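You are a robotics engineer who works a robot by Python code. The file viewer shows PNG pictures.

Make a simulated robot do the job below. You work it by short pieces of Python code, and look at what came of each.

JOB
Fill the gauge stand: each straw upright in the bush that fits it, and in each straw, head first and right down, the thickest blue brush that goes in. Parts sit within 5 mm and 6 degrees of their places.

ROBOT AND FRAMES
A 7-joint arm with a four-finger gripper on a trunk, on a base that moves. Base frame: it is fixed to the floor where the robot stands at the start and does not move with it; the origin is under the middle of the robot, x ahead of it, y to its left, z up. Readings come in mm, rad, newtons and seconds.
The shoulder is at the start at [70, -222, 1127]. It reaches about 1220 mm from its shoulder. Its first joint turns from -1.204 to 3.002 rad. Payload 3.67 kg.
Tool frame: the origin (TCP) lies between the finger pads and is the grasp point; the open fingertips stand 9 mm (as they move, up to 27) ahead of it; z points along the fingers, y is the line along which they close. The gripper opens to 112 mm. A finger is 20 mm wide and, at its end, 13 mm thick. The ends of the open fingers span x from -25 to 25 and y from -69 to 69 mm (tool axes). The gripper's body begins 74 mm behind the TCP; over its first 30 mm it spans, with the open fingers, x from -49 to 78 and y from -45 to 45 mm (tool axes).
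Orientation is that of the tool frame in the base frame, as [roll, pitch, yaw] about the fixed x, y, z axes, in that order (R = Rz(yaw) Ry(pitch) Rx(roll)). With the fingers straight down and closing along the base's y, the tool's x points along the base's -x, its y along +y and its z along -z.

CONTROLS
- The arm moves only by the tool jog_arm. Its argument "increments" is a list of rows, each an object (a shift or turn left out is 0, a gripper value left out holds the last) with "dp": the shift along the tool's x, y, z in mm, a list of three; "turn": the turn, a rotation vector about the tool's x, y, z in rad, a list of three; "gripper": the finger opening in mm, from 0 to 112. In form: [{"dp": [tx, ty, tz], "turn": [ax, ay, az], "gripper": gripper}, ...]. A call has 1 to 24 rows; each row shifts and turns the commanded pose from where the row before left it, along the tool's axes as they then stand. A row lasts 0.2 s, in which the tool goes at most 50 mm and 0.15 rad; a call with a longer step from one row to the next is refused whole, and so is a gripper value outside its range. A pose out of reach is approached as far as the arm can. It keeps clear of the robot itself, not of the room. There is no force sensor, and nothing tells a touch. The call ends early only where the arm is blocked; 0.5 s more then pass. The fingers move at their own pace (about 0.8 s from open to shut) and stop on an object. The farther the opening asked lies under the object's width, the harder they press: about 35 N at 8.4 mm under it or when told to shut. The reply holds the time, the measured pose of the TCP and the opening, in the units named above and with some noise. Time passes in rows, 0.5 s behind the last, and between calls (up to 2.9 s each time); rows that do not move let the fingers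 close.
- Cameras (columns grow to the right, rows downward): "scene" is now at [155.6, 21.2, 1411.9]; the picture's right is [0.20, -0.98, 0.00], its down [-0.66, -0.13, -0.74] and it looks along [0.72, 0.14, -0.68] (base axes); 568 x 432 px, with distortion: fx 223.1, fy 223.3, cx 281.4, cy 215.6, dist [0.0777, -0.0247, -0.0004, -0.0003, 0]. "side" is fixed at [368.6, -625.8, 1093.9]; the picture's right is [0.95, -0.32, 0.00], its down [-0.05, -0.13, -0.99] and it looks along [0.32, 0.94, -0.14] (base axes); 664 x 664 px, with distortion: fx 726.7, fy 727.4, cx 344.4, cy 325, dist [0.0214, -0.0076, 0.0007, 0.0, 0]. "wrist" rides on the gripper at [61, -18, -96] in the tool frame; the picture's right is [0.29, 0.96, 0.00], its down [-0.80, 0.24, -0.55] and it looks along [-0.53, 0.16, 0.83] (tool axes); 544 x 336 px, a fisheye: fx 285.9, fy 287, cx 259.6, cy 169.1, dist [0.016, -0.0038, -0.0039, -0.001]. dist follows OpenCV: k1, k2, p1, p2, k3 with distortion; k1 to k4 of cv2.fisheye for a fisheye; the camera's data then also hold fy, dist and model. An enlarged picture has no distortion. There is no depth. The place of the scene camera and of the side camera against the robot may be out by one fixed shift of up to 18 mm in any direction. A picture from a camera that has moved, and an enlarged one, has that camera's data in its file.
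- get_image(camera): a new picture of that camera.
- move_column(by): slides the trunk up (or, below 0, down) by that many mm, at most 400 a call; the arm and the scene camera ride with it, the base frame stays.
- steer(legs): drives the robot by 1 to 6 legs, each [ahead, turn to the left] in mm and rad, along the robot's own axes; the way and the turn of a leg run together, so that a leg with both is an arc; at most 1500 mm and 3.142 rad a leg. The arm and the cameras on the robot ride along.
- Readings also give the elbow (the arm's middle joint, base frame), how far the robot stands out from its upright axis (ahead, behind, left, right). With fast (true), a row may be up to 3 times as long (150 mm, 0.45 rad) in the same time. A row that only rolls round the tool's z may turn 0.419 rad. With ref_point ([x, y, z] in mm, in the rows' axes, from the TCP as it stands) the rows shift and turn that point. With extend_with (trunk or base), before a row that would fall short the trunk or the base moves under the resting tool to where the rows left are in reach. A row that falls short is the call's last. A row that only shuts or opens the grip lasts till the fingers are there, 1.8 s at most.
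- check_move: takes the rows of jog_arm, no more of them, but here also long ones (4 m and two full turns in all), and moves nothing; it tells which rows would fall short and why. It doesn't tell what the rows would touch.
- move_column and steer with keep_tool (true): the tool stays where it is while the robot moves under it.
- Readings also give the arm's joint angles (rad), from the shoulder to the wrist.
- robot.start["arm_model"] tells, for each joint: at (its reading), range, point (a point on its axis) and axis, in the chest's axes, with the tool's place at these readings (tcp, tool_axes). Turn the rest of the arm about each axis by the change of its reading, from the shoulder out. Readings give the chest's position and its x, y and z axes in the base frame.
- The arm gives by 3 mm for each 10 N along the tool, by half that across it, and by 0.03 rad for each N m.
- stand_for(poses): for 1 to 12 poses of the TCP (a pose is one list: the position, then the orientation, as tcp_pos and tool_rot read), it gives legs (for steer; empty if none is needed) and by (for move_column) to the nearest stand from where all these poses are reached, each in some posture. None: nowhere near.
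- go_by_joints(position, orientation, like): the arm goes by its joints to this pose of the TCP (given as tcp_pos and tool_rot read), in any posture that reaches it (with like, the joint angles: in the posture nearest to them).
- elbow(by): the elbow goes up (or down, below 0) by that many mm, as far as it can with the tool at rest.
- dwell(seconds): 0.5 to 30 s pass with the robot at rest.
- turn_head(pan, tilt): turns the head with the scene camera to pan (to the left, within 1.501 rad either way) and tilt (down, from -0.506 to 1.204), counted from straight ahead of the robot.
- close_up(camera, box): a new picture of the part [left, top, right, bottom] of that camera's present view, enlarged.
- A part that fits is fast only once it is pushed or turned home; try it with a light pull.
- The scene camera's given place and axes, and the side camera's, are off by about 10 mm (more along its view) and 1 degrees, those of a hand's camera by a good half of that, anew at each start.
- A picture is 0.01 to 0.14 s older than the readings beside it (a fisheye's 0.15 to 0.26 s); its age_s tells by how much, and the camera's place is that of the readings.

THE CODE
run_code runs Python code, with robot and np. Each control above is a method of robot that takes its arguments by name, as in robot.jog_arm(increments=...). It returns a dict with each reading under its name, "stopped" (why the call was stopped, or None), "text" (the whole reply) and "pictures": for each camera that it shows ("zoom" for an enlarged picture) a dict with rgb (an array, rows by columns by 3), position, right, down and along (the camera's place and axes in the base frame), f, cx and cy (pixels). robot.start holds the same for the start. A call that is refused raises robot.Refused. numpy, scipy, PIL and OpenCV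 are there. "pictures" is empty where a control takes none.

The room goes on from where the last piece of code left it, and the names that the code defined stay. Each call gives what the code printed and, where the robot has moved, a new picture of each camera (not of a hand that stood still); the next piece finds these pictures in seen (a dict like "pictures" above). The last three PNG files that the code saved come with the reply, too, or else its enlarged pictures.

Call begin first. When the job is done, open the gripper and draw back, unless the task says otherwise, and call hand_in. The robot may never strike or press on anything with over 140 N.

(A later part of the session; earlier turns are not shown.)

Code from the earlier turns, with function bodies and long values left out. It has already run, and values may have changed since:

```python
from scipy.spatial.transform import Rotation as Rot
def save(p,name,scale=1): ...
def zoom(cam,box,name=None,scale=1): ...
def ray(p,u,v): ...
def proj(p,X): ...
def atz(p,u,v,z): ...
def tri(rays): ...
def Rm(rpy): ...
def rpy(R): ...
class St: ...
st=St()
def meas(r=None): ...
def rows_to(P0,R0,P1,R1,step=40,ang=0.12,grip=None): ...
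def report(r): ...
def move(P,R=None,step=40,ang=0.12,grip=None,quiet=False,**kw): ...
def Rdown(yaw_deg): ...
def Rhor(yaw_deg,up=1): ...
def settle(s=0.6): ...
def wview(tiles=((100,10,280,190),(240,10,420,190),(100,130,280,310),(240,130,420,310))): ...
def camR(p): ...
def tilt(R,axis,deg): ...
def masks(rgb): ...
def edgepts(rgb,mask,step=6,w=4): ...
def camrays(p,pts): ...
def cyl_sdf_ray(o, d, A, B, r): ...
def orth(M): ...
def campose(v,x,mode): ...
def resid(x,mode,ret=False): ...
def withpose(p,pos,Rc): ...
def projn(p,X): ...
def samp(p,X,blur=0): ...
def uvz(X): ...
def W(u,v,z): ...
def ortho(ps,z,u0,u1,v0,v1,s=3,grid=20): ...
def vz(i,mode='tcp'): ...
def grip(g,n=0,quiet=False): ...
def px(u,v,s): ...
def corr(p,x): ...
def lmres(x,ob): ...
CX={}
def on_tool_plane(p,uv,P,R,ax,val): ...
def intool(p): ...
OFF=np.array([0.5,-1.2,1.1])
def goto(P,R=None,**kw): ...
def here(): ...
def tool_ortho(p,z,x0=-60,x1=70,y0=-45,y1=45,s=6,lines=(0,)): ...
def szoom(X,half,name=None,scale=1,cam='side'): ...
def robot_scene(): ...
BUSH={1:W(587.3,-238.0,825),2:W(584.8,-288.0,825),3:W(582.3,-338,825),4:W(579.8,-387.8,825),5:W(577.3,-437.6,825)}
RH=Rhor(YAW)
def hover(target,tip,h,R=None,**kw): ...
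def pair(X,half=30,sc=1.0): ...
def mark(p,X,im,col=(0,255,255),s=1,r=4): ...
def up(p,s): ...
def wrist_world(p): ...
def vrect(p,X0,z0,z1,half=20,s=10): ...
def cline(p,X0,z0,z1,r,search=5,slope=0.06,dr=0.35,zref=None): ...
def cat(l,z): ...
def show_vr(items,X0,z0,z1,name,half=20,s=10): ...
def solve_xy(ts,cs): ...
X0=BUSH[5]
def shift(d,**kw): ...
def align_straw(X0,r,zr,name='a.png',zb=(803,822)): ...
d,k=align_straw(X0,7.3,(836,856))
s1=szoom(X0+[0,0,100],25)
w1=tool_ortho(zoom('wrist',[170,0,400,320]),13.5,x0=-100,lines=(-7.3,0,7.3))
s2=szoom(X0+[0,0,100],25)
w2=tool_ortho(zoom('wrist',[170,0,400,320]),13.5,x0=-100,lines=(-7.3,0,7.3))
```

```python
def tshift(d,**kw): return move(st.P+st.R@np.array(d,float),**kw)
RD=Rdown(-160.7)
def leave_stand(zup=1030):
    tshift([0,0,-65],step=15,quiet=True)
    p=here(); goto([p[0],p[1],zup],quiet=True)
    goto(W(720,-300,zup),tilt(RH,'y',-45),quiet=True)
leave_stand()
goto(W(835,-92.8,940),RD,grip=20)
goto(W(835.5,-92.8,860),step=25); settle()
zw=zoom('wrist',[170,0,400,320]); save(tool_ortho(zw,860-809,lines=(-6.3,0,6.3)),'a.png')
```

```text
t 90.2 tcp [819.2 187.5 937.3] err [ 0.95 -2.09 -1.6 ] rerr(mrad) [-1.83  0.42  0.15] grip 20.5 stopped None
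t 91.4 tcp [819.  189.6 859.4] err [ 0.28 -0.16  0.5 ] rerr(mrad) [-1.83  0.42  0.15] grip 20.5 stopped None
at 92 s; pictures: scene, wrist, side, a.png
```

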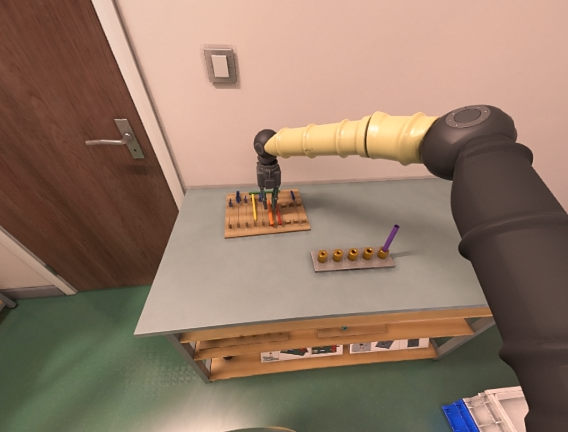

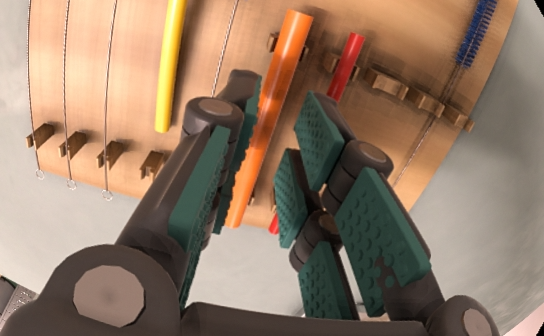

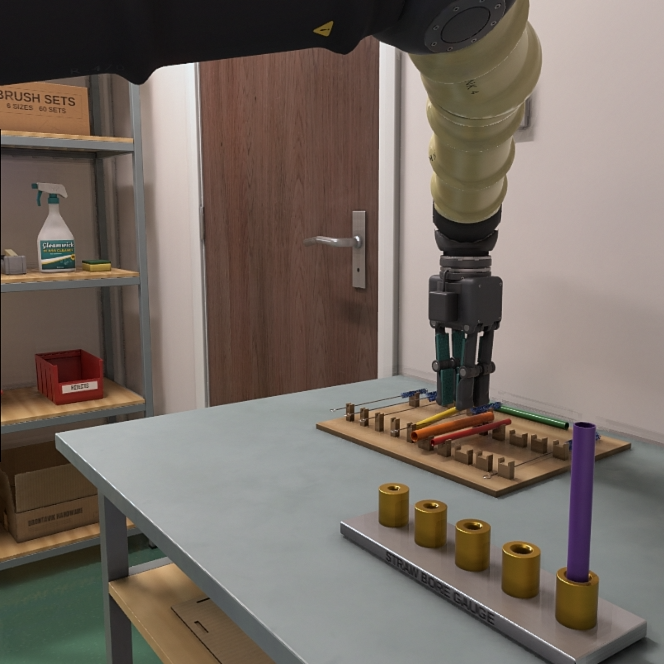

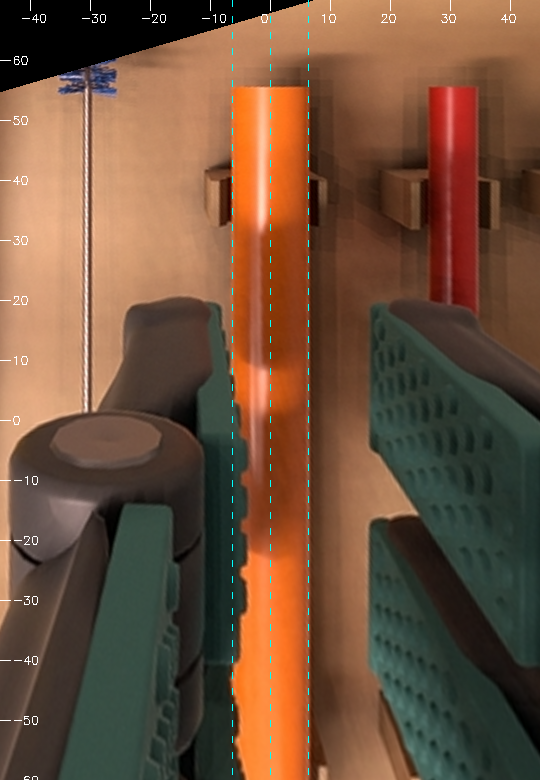

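```python
def wshot(z,r,x0=-100,box=(170,0,400,335),**kw): return tool_ortho(zoom('wrist',box),z,x0=x0,lines=(-r,0,r),**kw)
goto(W(835.5,-92.8,838),step=15,quiet=True)
goto(W(835.5,-92.8,821.5),step=6); settle(0.5)
w1=wshot(13,6.3)
grip(8,2)
goto(W(835.5,-92.8,850),step=10,quiet=True)
goto(W(835.5,-92.8,960),step=30)
w2=wshot(13,6.3)
save(np.hstack([w1,w2]),'b.png')
def to_stand(X0,tip,h=12,zup=1045):
    goto(W(720,-300,zup),tilt(RH,'y',-45),quiet=True)
    P=np.array(X0)+[0,0,h]-RH@np.array(tip,float)
    goto([P[0],P[1],max(zup,P[2]+30)],RH,quiet=True)
    goto(P+[0,0,25],RH,step=30,quiet=True)
    goto(P,RH,step=10)
assert st.last['grip_width']>11
X0=BUSH[4]; tip=np.array([-86.5,0,13])
to_stand(X0,tip,h=8)
d,k=align_straw(X0,6.2,(839,860))
```

```text
t 94.5 tcp [818.4 189.4 821.8] err [-0.32 -0.36  1.4 ] rerr(mrad) [-1.83  0.42  0.15] grip 20.5 stopped None
t 96.0 tcp [819.2 190.5 822.4] err [0.48 0.74 2.  ] rerr(mrad) [-1.83  0.42  0.15] grip 12.4 stopped None
t 98.3 tcp [819.5 188.7 960.9] err [ 0.78 -1.06  2.  ] rerr(mrad) [-1.83  0.42  0.15] grip 12.4 stopped None
t 105.8 tcp [ 662.9 -181.   918.6] err [-0.21 -2.33  0.2 ] rerr(mrad) [-4.78 -0.42  0.08] grip 12.4 stopped None
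straw 0.85 lean 0.0 r 6.3 bush -0.34 13.8
straw 0.13 lean 0.0 r 6.4 bush 0.11 13.85
offset [ 1.12 -0.46  0.  ] lean mrad [ 0. -0.  0.]
at 106 s; pictures: scene, wrist, side, b.png, a.png
```

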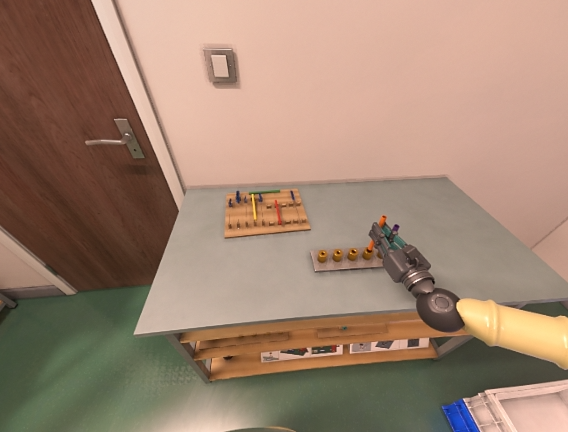

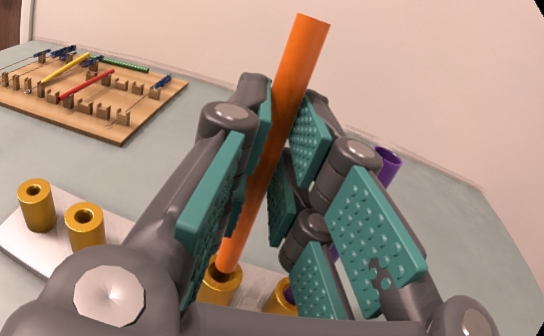

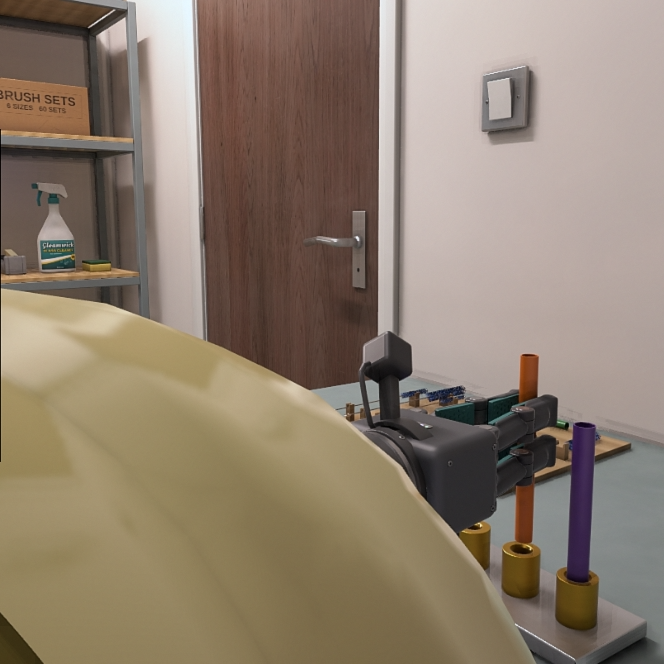

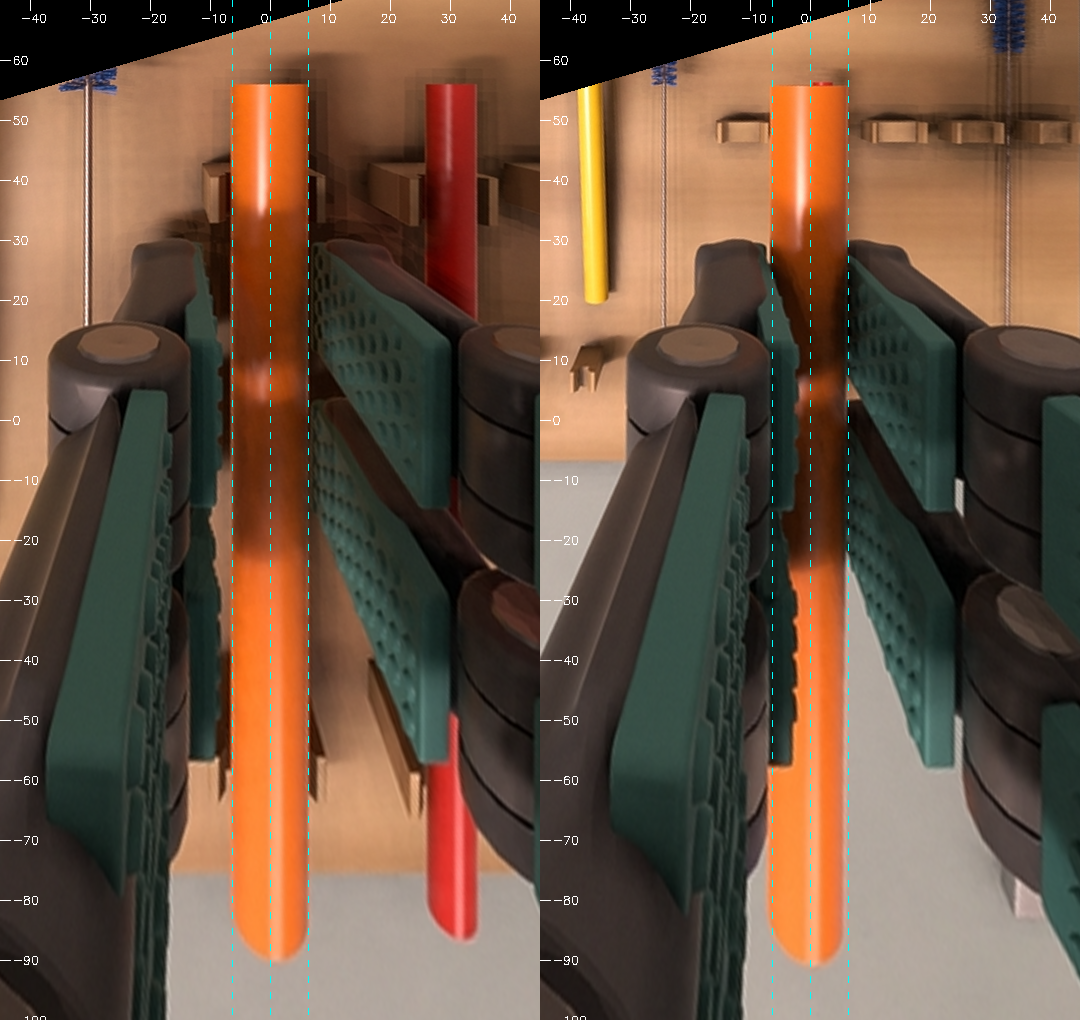

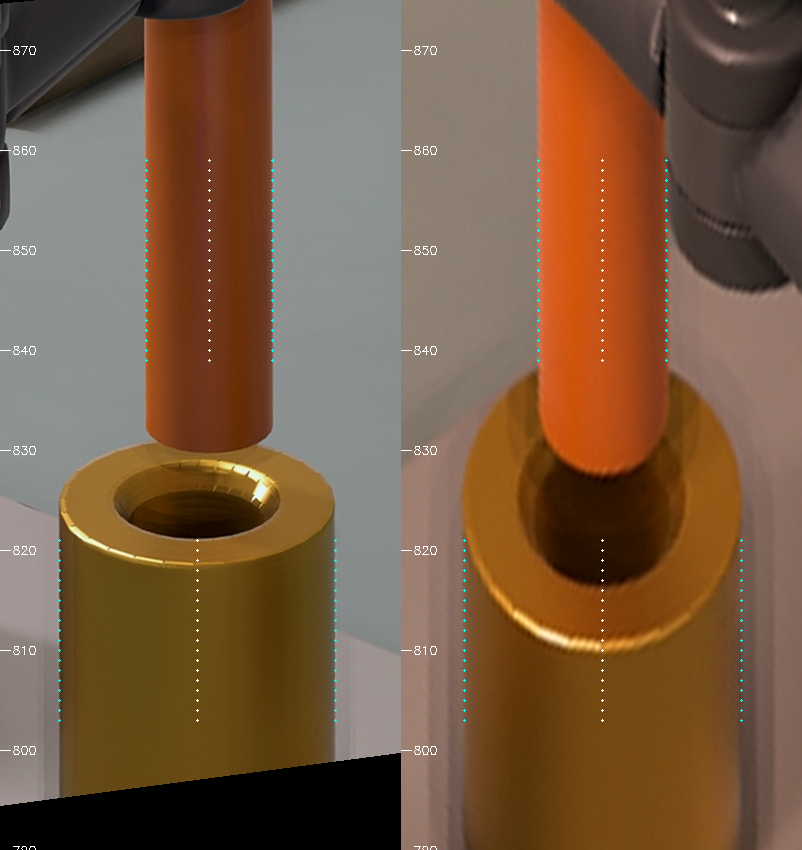

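```python
shift([-d[0]*0.8,-d[1]*0.8,-4],step=3)
d,k=align_straw(X0,6.3,(836,856))
if np.linalg.norm(d)<1.3:
    shift([-d[0]*0.6,-d[1]*0.6,-14],step=3); settle(0.5)
    save(wshot(13,6.3),'b.png')
```

```text
t 107.1 tcp [ 662.1 -180.7  914.3] err [-0.11 -2.4  -0.1 ] rerr(mrad) [-2.8  -0.08  2.08] grip 12.4 stopped None
straw -0.2 lean 0.0 r 6.3 bush -0.34 13.8
straw 0.3 lean -0.008 r 6.45 bush 0.11 13.85
offset [ 0.01 -0.24  0.  ] lean mrad [4.47 6.84 0.  ]
t 108.9 tcp [ 662.1 -179.6  901.2] err [-0.1  -1.44  0.8 ] rerr(mrad) [-3.79  0.2   0.08] grip 12.4 stopped None
at 109 s; pictures: scene, wrist, side, a.png, b.png
```

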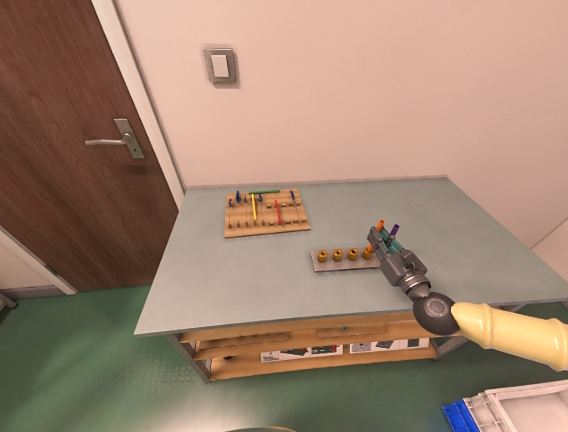

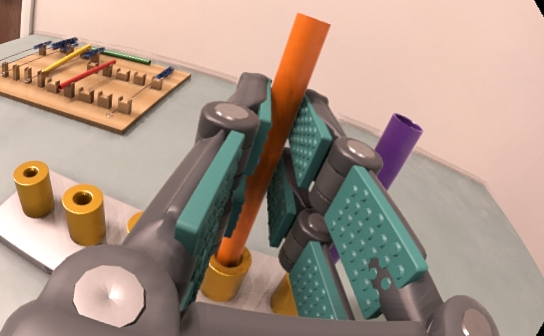

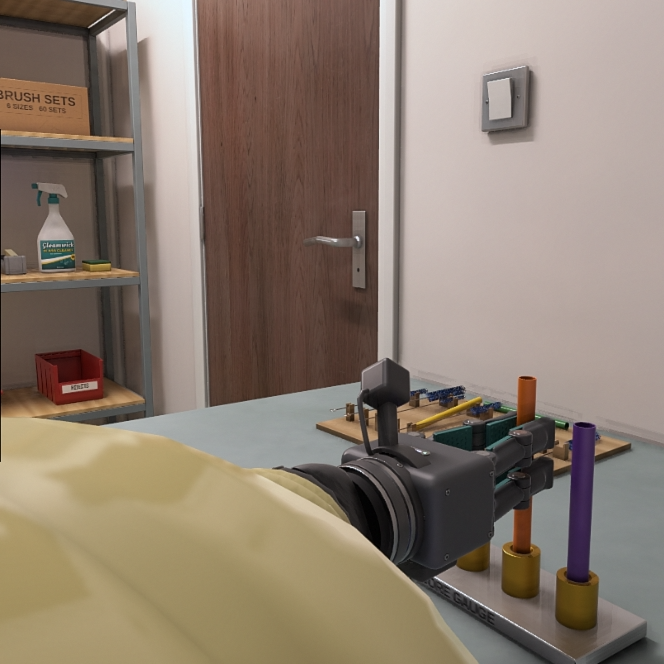

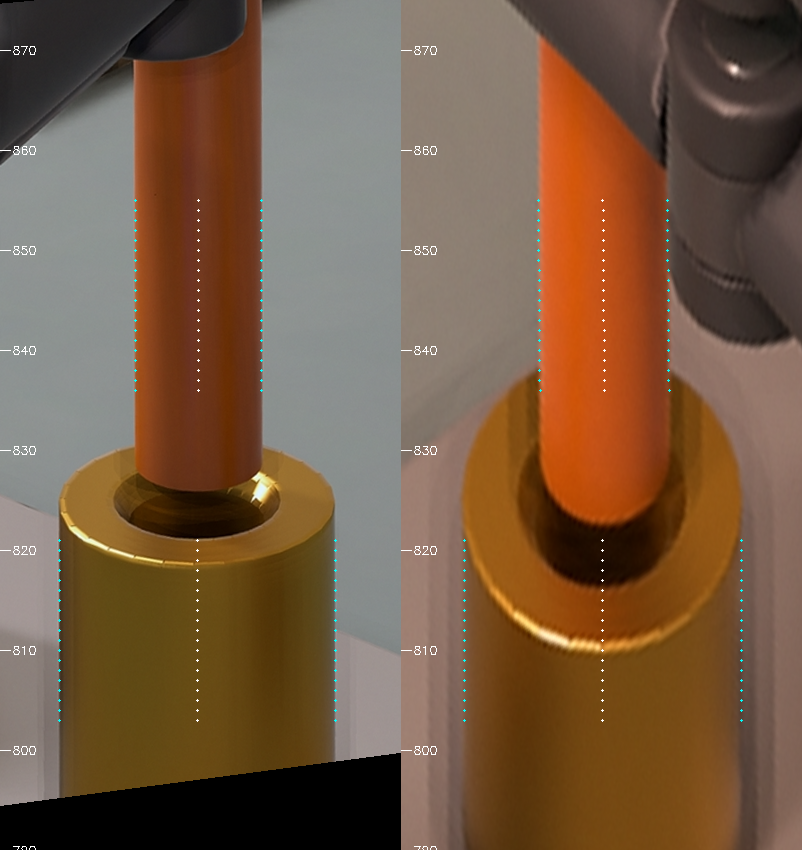

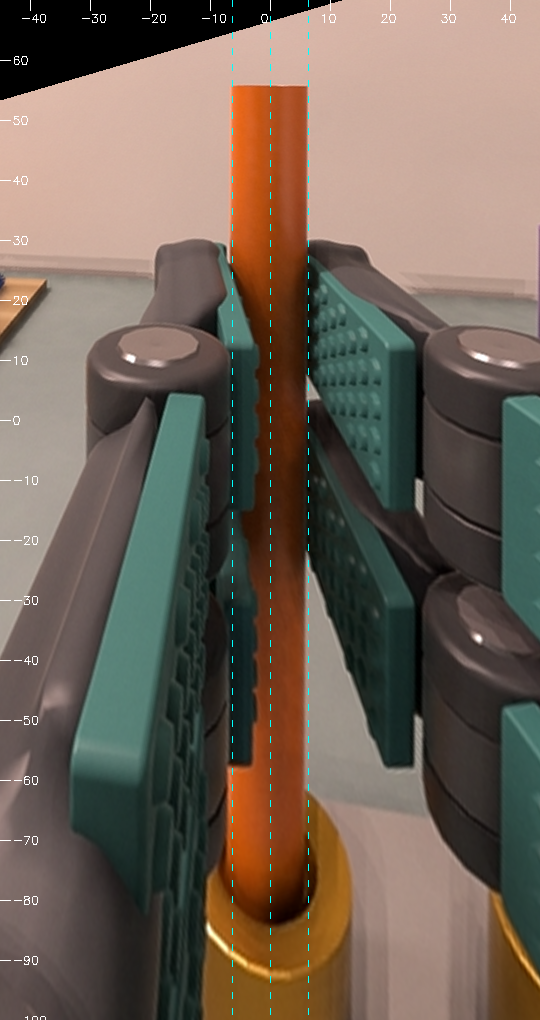

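```python
shift([0,0,-20],step=4); grip(26,3)
s2=szoom(X0+[0,0,100],25); show_vr([(s2,[])],X0,905,945,'b.png')
leave_stand()
goto(W(835,-123.8,940),RD,grip=18,quiet=True)
goto(W(835.5,-123.8,855),step=25); settle()
save(wshot(855-809,3.8),'a.png')
```

```text
t 110.8 tcp [ 662.6 -179.6  882. ] err [ 0.4  -1.44  1.6 ] rerr(mrad) [-2.78  0.33  2.08] grip 12.4 stopped None
t 111.9 tcp [ 662.5 -179.3  881.6] err [ 0.3  -1.14  1.2 ] rerr(mrad) [-1.75  0.41  1.08] grip 25.7 stopped None
t 120.5 tcp [830.5 161.6 815. ] err [  1.54   1.1  -38.9 ] rerr(mrad) [0.56 0.2  1.15] grip 17.8 stopped None
at 121 s; pictures: scene, wrist, side, b.png, a.png
```

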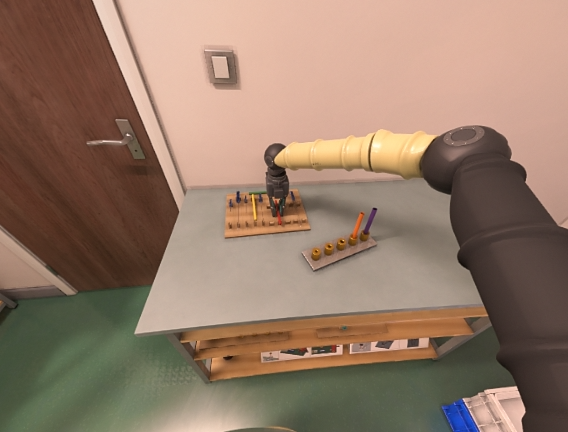

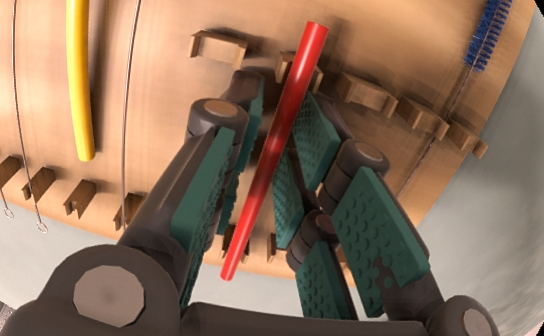

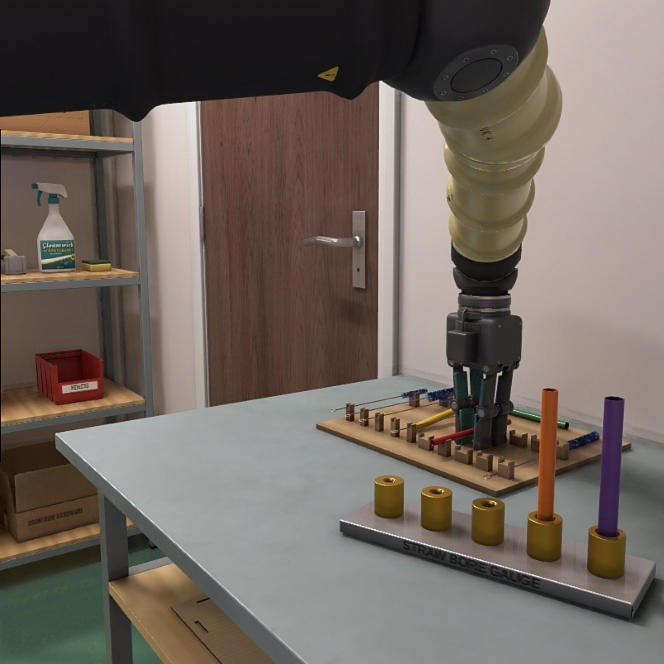

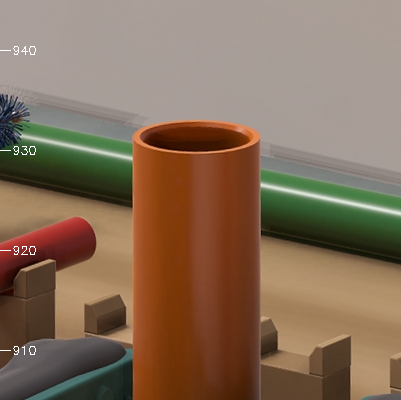

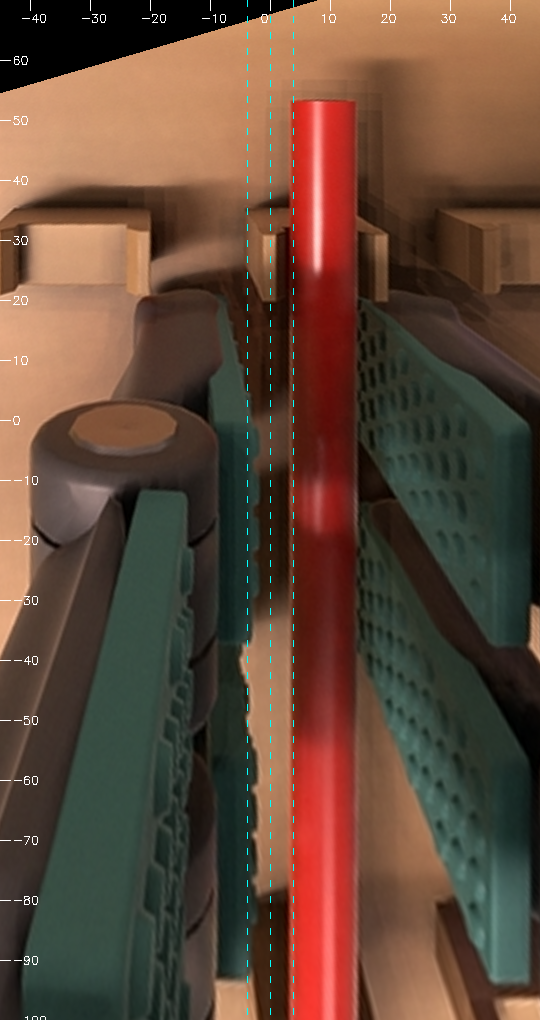

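```python
print(st.last['text'])
r=robot.jog_arm(increments=[{'dp':[0,0,-5]},{'dp':[0,0,-10]},{'dp':[0,0,-15]},{'dp':[0,0,-15]}]); st.last=r
print(r['text']); r=settle(); print(r['tcp_pos'], st.P)
z1=zoom('side',[335,370,664,664],'a.png',1.5)
z2=zoom('scene',[290,195,400,280],'b.png',2)
```

```text
time_s: 121.1
tcp_pos: [830.5, 161.6, 815.0]
tool_rot: [-3.141, 0.0, 0.338]
grip_width: 17.8
joint angles: [1.744, 0.056, 1.093, 1.23, 1.913, 1.201, 0.731]
elbow: [585.0, -217.9, 1194.7]
trunk travel left (down, up): [-571.0, 269.0]
robot x, y, heading: [-1.8, 1.3, 0.001]
stands out: [907.0, 280.0, 300.0, 312.0]
chest position: [-3.8, -0.8, 1124.0]
chest axes: [[1.0, -0.0001, 0.0035], [0.0001, 1.0, 0.0011], [-0.0035, -0.0011, 1.0]]
head pan, tilt: [0.197, 0.745]
time_s: 122.4
tcp_pos: [829.4, 161.4, 834.2]
tool_rot: [-3.139, 0.0, 0.34]
grip_width: 17.8
joint angles: [1.772, 0.066, 1.103, 1.255, 1.923, 1.215, 0.738]
elbow: [583.7, -223.4, 1210.0]
joints allow a turn about the tool's z of: [2.618, -3.665]
trunk travel left (down, up): [-571.0, 269.0]
robot x, y, heading: [-1.8, 1.3, 0.001]
stands out: [906.0, 280.0, 300.0, 317.0]
chest position: [0.8, -0.1, 1122.9]
chest axes: [[1.0, 0.0001, -0.0007], [-0.0001, 1.0, 0.0001], [0.0007, -0.0001, 1.0]]
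head pan, tilt: [0.197, 0.745]
[829.5, 160.3, 835.1] [828.96 160.5  853.9 ]
at 123 s; pictures: scene, wrist, side, a.png, b.png
```

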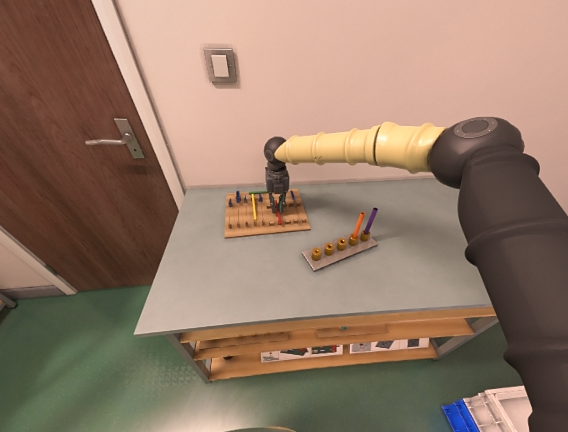

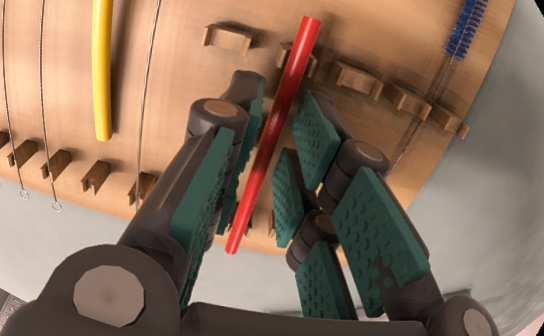

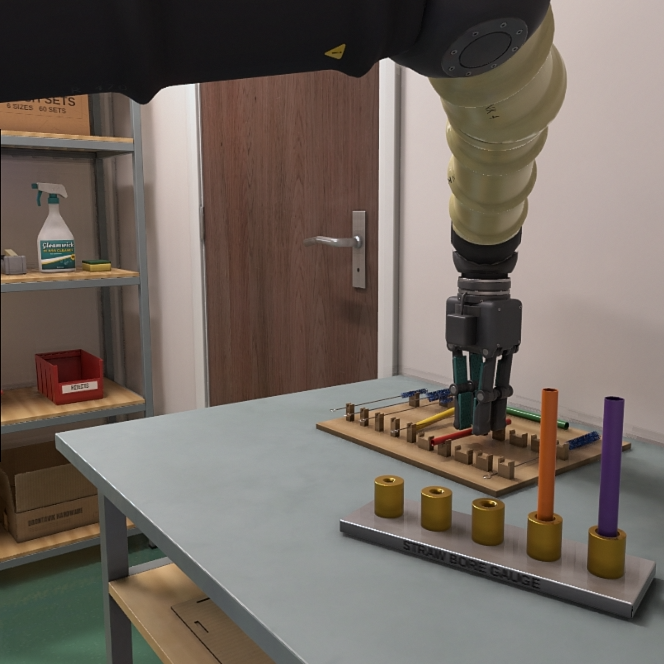

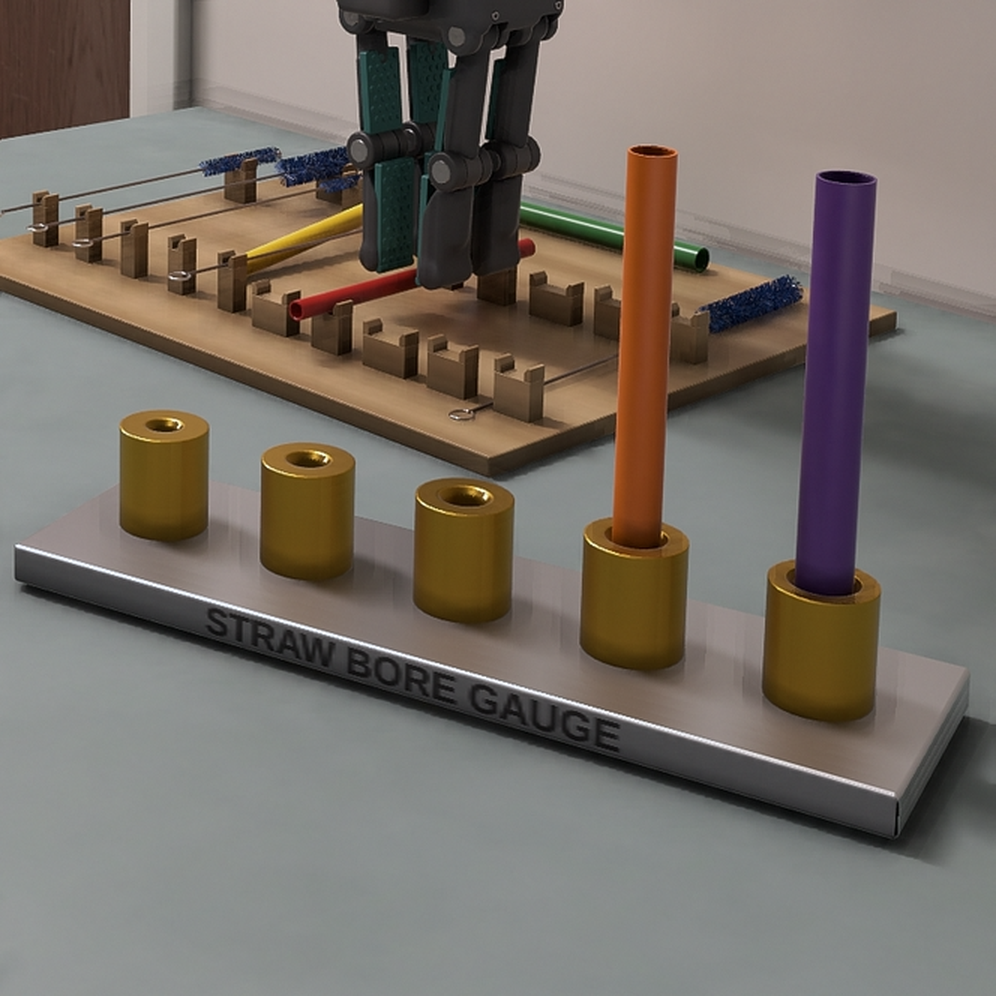

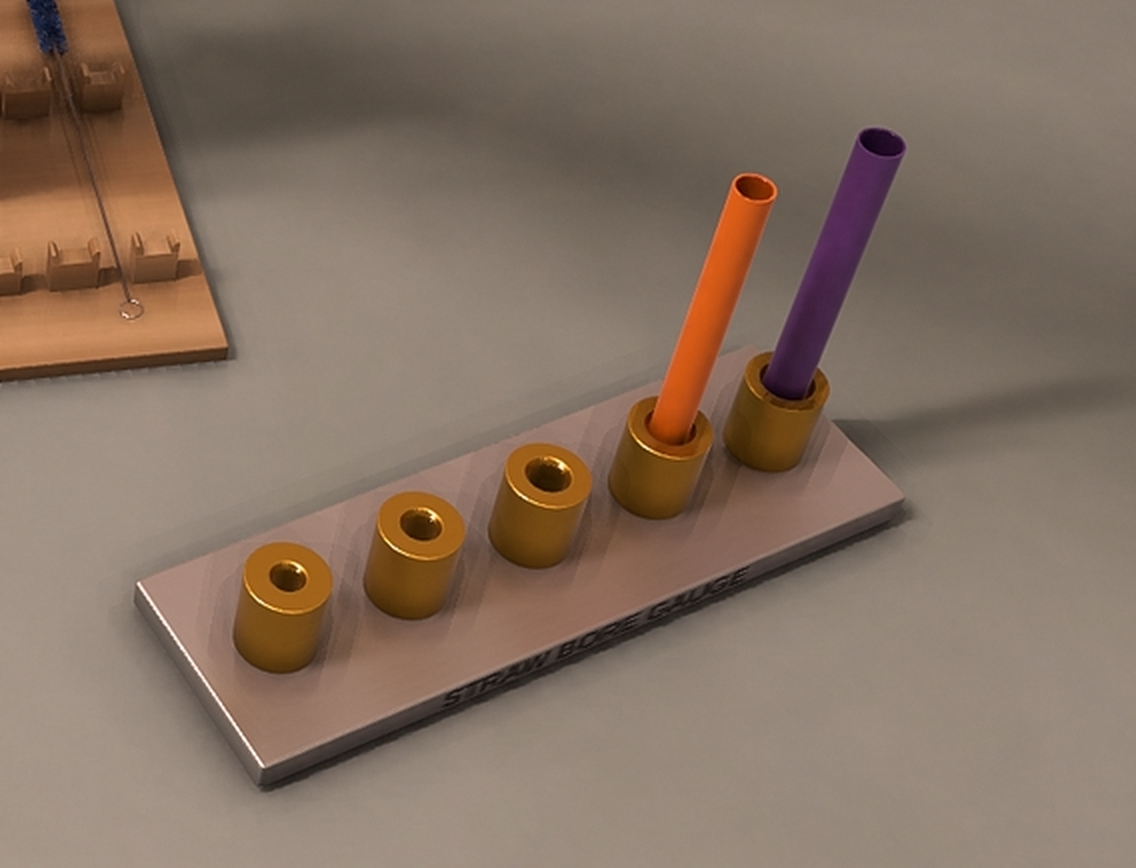

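```python
LOG=[]
def move(P,R=None,step=40,ang=0.12,grip=None,quiet=False,tol=6,check=True,**kw):
    P=np.array(P,float); R=st.R if R is None else R
    Pm,Rm2=meas()
    assert np.linalg.norm(Pm-here())<tol, ('start mismatch',Pm,here())
    rows=rows_to(st.P,st.R,P,R,step,ang,grip)
    assert len(rows)<=24, len(rows)
    if check:
        t=robot.check_move(increments=rows)['text']
        if 'every row is in reach' not in t: print(t); raise RuntimeError('not in reach')
    r=robot.jog_arm(increments=rows,**kw); st.last=r; LOG.append(r['text'])
    Pm,Rm2=meas(r)
    odd=[l for l in r['text'].split('\n') if not l.startswith(('time_s','tcp_pos','tool_rot','grip_w','joint','elbow','trunk','robot x','stands','chest','head pan'))]
    if odd: print('NOTE',odd)
    bad=r['stopped'] or np.linalg.norm(Pm-P-OFF)>tol or Rot.from_matrix(Rm2@R.T).magnitude()>0.04
    if bad:
        print('OFF PLAN',P+OFF,r['text']); st.P,st.R=Pm-OFF,Rm2; raise RuntimeError('off plan')
    st.P,st.R=P.copy(),R.copy()
    if not quiet: report(r)
    return r
st.P=meas()[0]-OFF
goto(W(835,-124,900),step=15)
q1=corr(z1,CX['side']);q2=corr(z2,CX['scene'])
nb={}
for i,(s_,c_) in enumerate(zip([(165,425),(309,459),(465,496)],[(288,576),(421,523),(548,474)]),1):
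    X,e=tri([ray(q1,*px(*s_,1.5)),ray(q2,*px(*c_,2))]); nb[i]=X; print(i,uvz(X),e,'moved',np.linalg.norm(X-BUSH[i]))
for s_,c_ in (((653,151),(754,188)),((846,177),(882,143))):
    X,e=tri([ray(q1,*px(*s_,1.5)),ray(q2,*px(*c_,2))]); print(uvz(X),e)
dd=nb[3]-nb[1]; d0=BUSH[5]-BUSH[1]; print(np.degrees(np.arctan2(dd[1],dd[0])),np.degrees(np.arctan2(d0[1],d0[0])))
for s_,c_ in (((15,546),(136,584)),((897,795),(262,769)),((970,669),(905,497))):
    print(uvz(atz(q1,*px(*s_,1.5),791)),uvz(atz(q2,*px(*c_,2),791)))
print(uvz(atz(q1,*px(490,458,1.5),788)),uvz(atz(q2,*px(228,346,2),788)))
print(robot.start['robot x, y, heading'],st.last['robot x, y, heading'])
```

```text
t 124.4 tcp [829.6 158.9 899.6] err [ 1.04 -1.25  0.7 ] rerr(mrad) [2.45 0.86 1.15] grip 18.0 stopped None
1 [ 597.61 -220.28  825.  ] [0.05, 0.05] moved 20.498913292018624
2 [ 612.35 -267.94  825.26] [0.28, 0.28] moved 34.083734143358605
3 [ 626.69 -315.38  825.43] [0.31, 0.31] moved 49.82583322991566
[ 641.69 -363.07  932.52] [0.99, 0.99]
[ 655.8  -410.52  932.89] [1.2, 1.2]
-53.696420858113775 -73.56813194068667
[ 553.66 -201.52  791.  ] [ 626.24 -180.3   791.  ]
[ 631.32 -446.88  791.  ] [ 551.3  -204.19  791.  ]
[ 706.87 -423.22  791.  ] [ 628.5  -451.66  791.  ]
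[ 730.68 -237.37  788.  ] [ 731.25 -237.21  788.  ]
[-1.8, 1.3, 0.001] [-1.8, 1.3, 0.001]
at 124 s; pictures: scene, wrist, side
```

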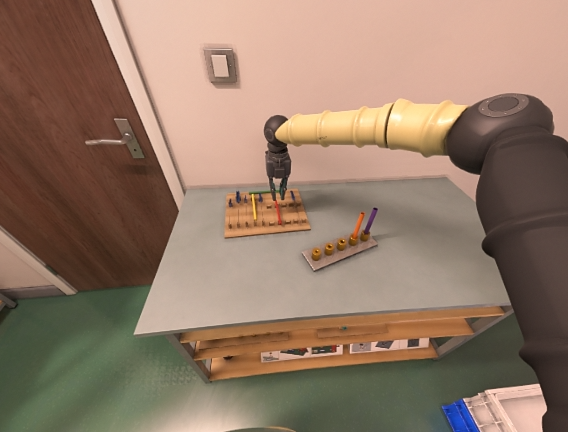

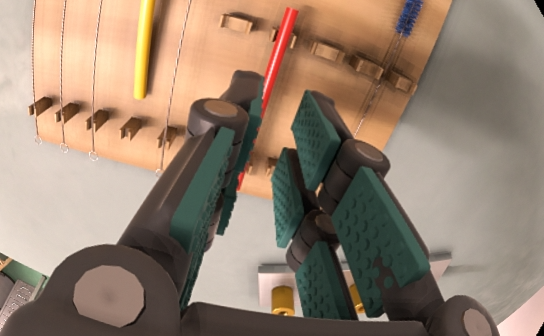

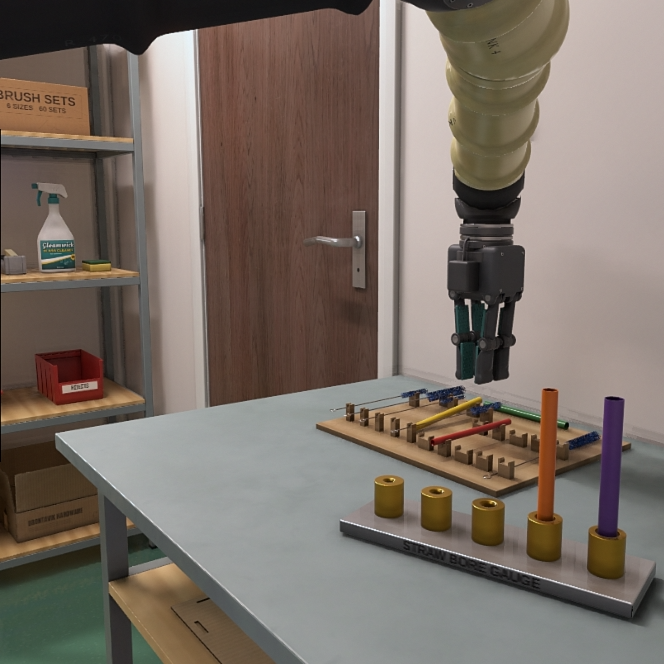

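```python
print(uvz(tri([ray(q1,*px(897,836,1.5)),ray(q2,*px(263,787,2))])[0]),uvz(tri([ray(q1,*px(897,795,1.5)),ray(q2,*px(262,769,2))])[0]))
goto(W(780,-160,1010),Rdown(-110),grip=104)
B2n=nb[2].copy()
goto([B2n[0],B2n[1],1010],Rdown(-53.8))
goto([B2n[0],B2n[1],860],step=25); settle()
save(tool_ortho(zoom('wrist',[110,0,440,330]),860-793,x0=-110,x1=90,y0=-70,y1=70,s=5,lines=(-40,0,40)),'a.png')
```

```text
[ 729.61 -309.6   635.49] [ 729.81 -308.35  648.66]
t 126.4 tcp [ 788.2  105.4 1010.1] err [-0.35 -2.59  1.2 ] rerr(mrad) [ 4.42 -5.42  5.26] grip 104.7 stopped None
t 128.6 tcp [ 669.2  -53.3 1011.8] err [ 3.2  -4.01  2.9 ] rerr(mrad) [ 9.34 -2.54  8.37] grip 104.7 stopped None
t 130.3 tcp [667.3 -52.1 857.9] err [ 1.3  -2.81 -1.  ] rerr(mrad) [6.37 1.47 5.39] grip 104.7 stopped None
at 131 s; pictures: scene, wrist, side, a.png
```

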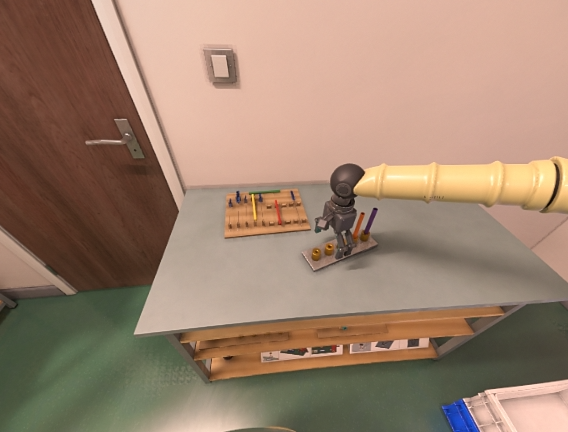

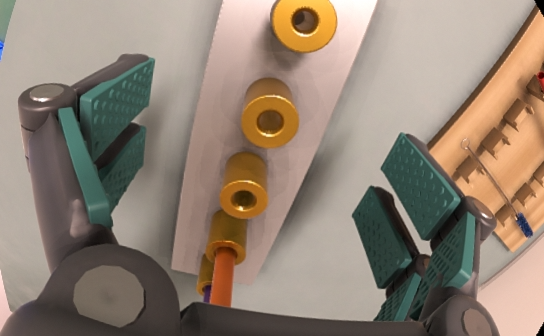

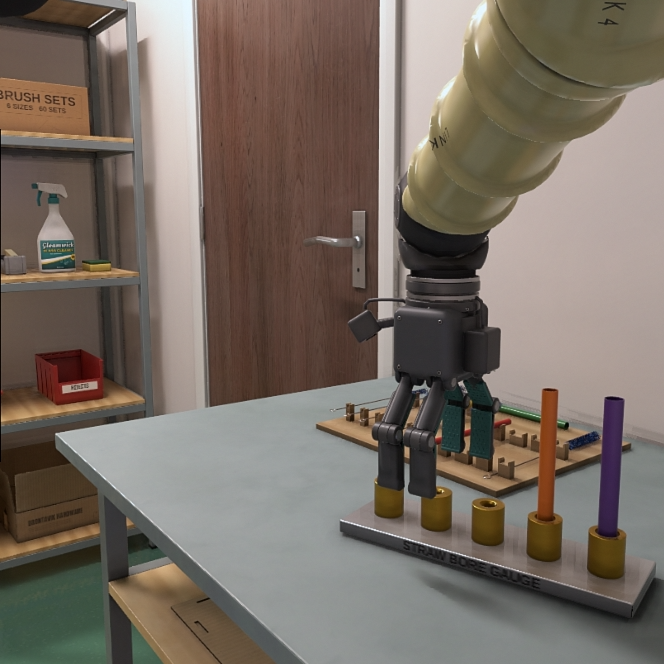

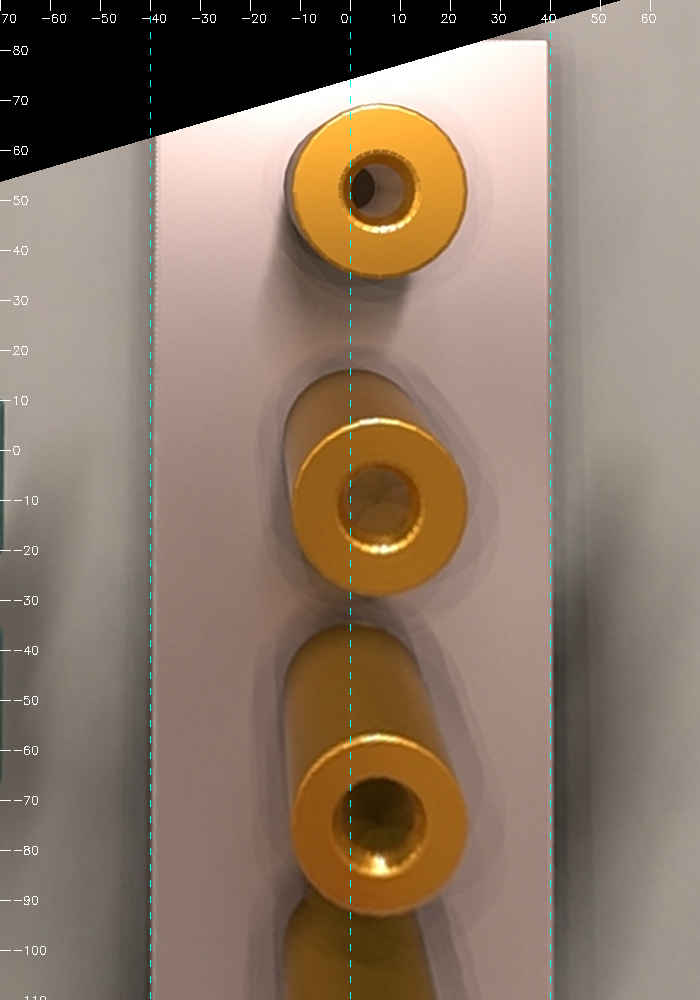

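```python
print(uvz(tri([ray(q1,*px(897,836,1.5)),ray(q2,*px(903,513,2))])[0]),uvz(tri([ray(q1,*px(897,795,1.5)),ray(q2,*px(905,497,2))])[0]))
goto([B2n[0],B2n[1],825],step=15,grip=94)
goto([B2n[0],B2n[1],808],step=5); settle(0.5)
szoom([B2n[0],B2n[1],810],75,'a.png',1.3)
```

```text
[ 625.5  -451.24  785.04] [ 626.31 -449.67  793.93]
t 131.9 tcp [666.7 -52.5 824. ] err [ 0.7  -3.21  0.1 ] rerr(mrad) [ 1.75 -0.69  5.39] grip 94.4 stopped None
t 132.9 tcp [667.5 -51.4 806.4] err [ 1.5  -2.11 -0.5 ] rerr(mrad) [ 1.75 -0.69  5.39] grip 94.4 stopped None
at 133 s; pictures: scene, wrist, side, a.png
```

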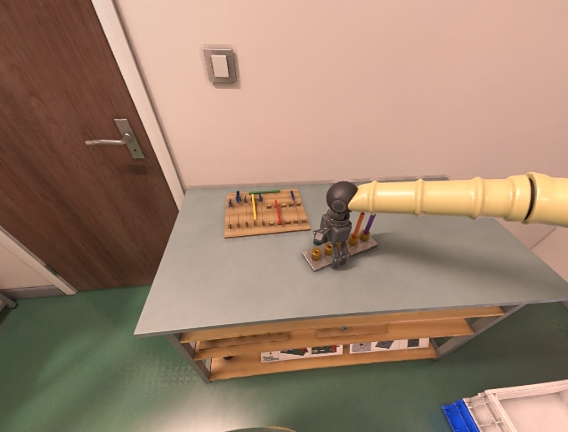

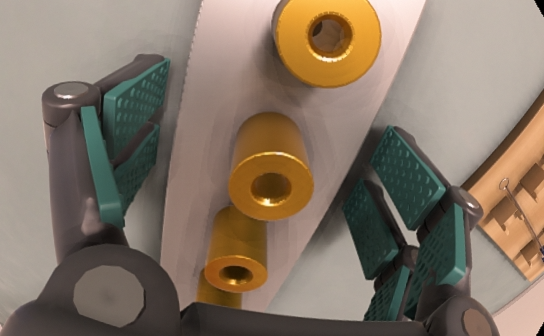

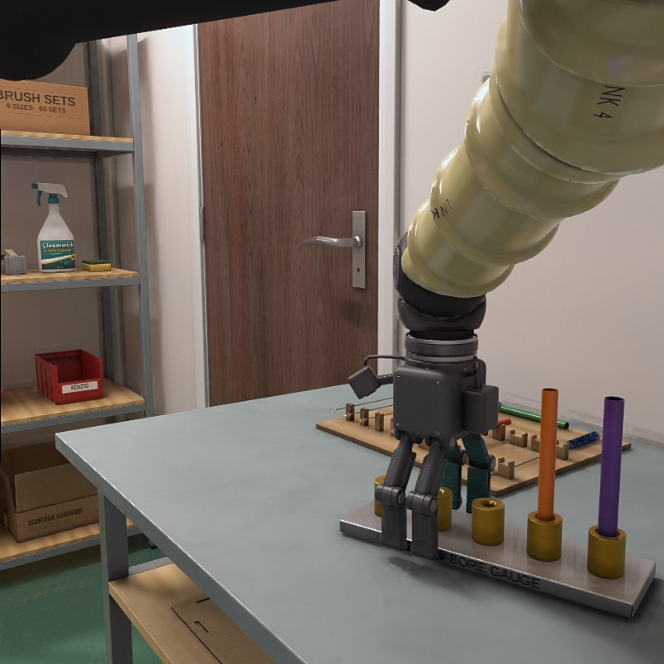

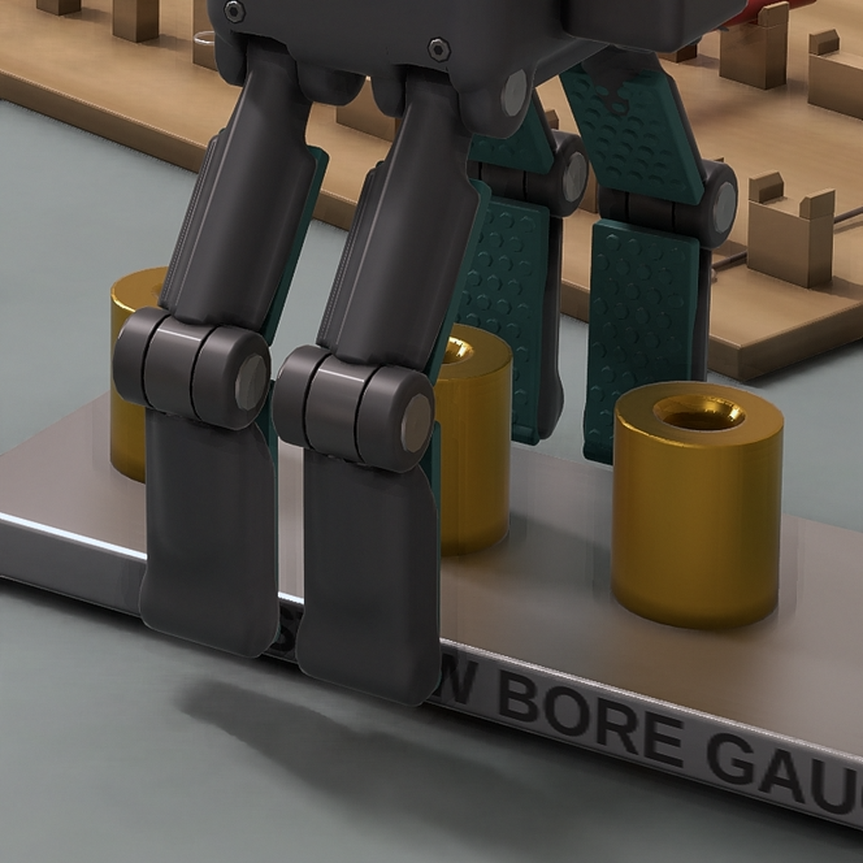

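```python
grip(71,2)
szoom([B2n[0],B2n[1],810],75,'a.png',1.0)
assert 74<st.last['grip_width']<83
Pa=st.P.copy(); dP=BUSH[2]-B2n; dP[2]=0
move(Pa+dP*0.5,Rdown(-53.8-19.87*0.5),step=2,ang=0.012); settle(0.5)
szoom([B2n[0],B2n[1],810],110,'b.png',1.0)
```

```text
t 134.4 tcp [667.4 -51.8 806.9] err [ 1.4  -2.51  0.  ] rerr(mrad) [ 1.75 -0.69  6.39] grip 79.9 stopped None
OFF PLAN [656.81 -64.51 808.  ] time_s: 137.9
tcp_pos: [658.4, -63.6, 806.3]
tool_rot: [3.133, -0.003, 2.078]
grip_width: 80.3
joint angles: [1.731, 0.62, 1.18, 1.967, 1.574, 1.239, -0.756]
elbow: [513.7, -494.7, 1182.0]
joints allow a turn about the tool's z of: [3.665, -2.269]
trunk travel left (down, up): [-571.0, 269.0]
robot x, y, heading: [-1.8, 1.3, 0.001]
stands out: [724.0, 280.0, 300.0, 584.0]
chest position: [2.4, -0.3, 1125.5]
chest axes: [[1.0, 0.0001, -0.0007], [-0.0001, 1.0, -0.0003], [0.0007, 0.0003, 1.0]]
head pan, tilt: [0.197, 0.745]
Traceback (most recent call last):
  File "code40", line 6, in <module>
    move(Pa+dP*0.5,Rdown(-53.8-19.87*0.5),step=2,ang=0.012); settle(0.5)
    ~~~~^^^^^^^^^^^^^^^^^^^^^^^^^^^^^^^^^^^^^^^^^^^^^^^^^^^
  File "code37", line 18, in move
    print('OFF PLAN',P+OFF,r['text']); st.P,st.R=Pm-OFF,Rm2; raise RuntimeError('off plan')
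                                                             ^^^^^^^^^^^^^^^^^^^^^^^^^^^^^^
RuntimeError: off plan
at 138 s; pictures: scene, wrist, side, a.png
```

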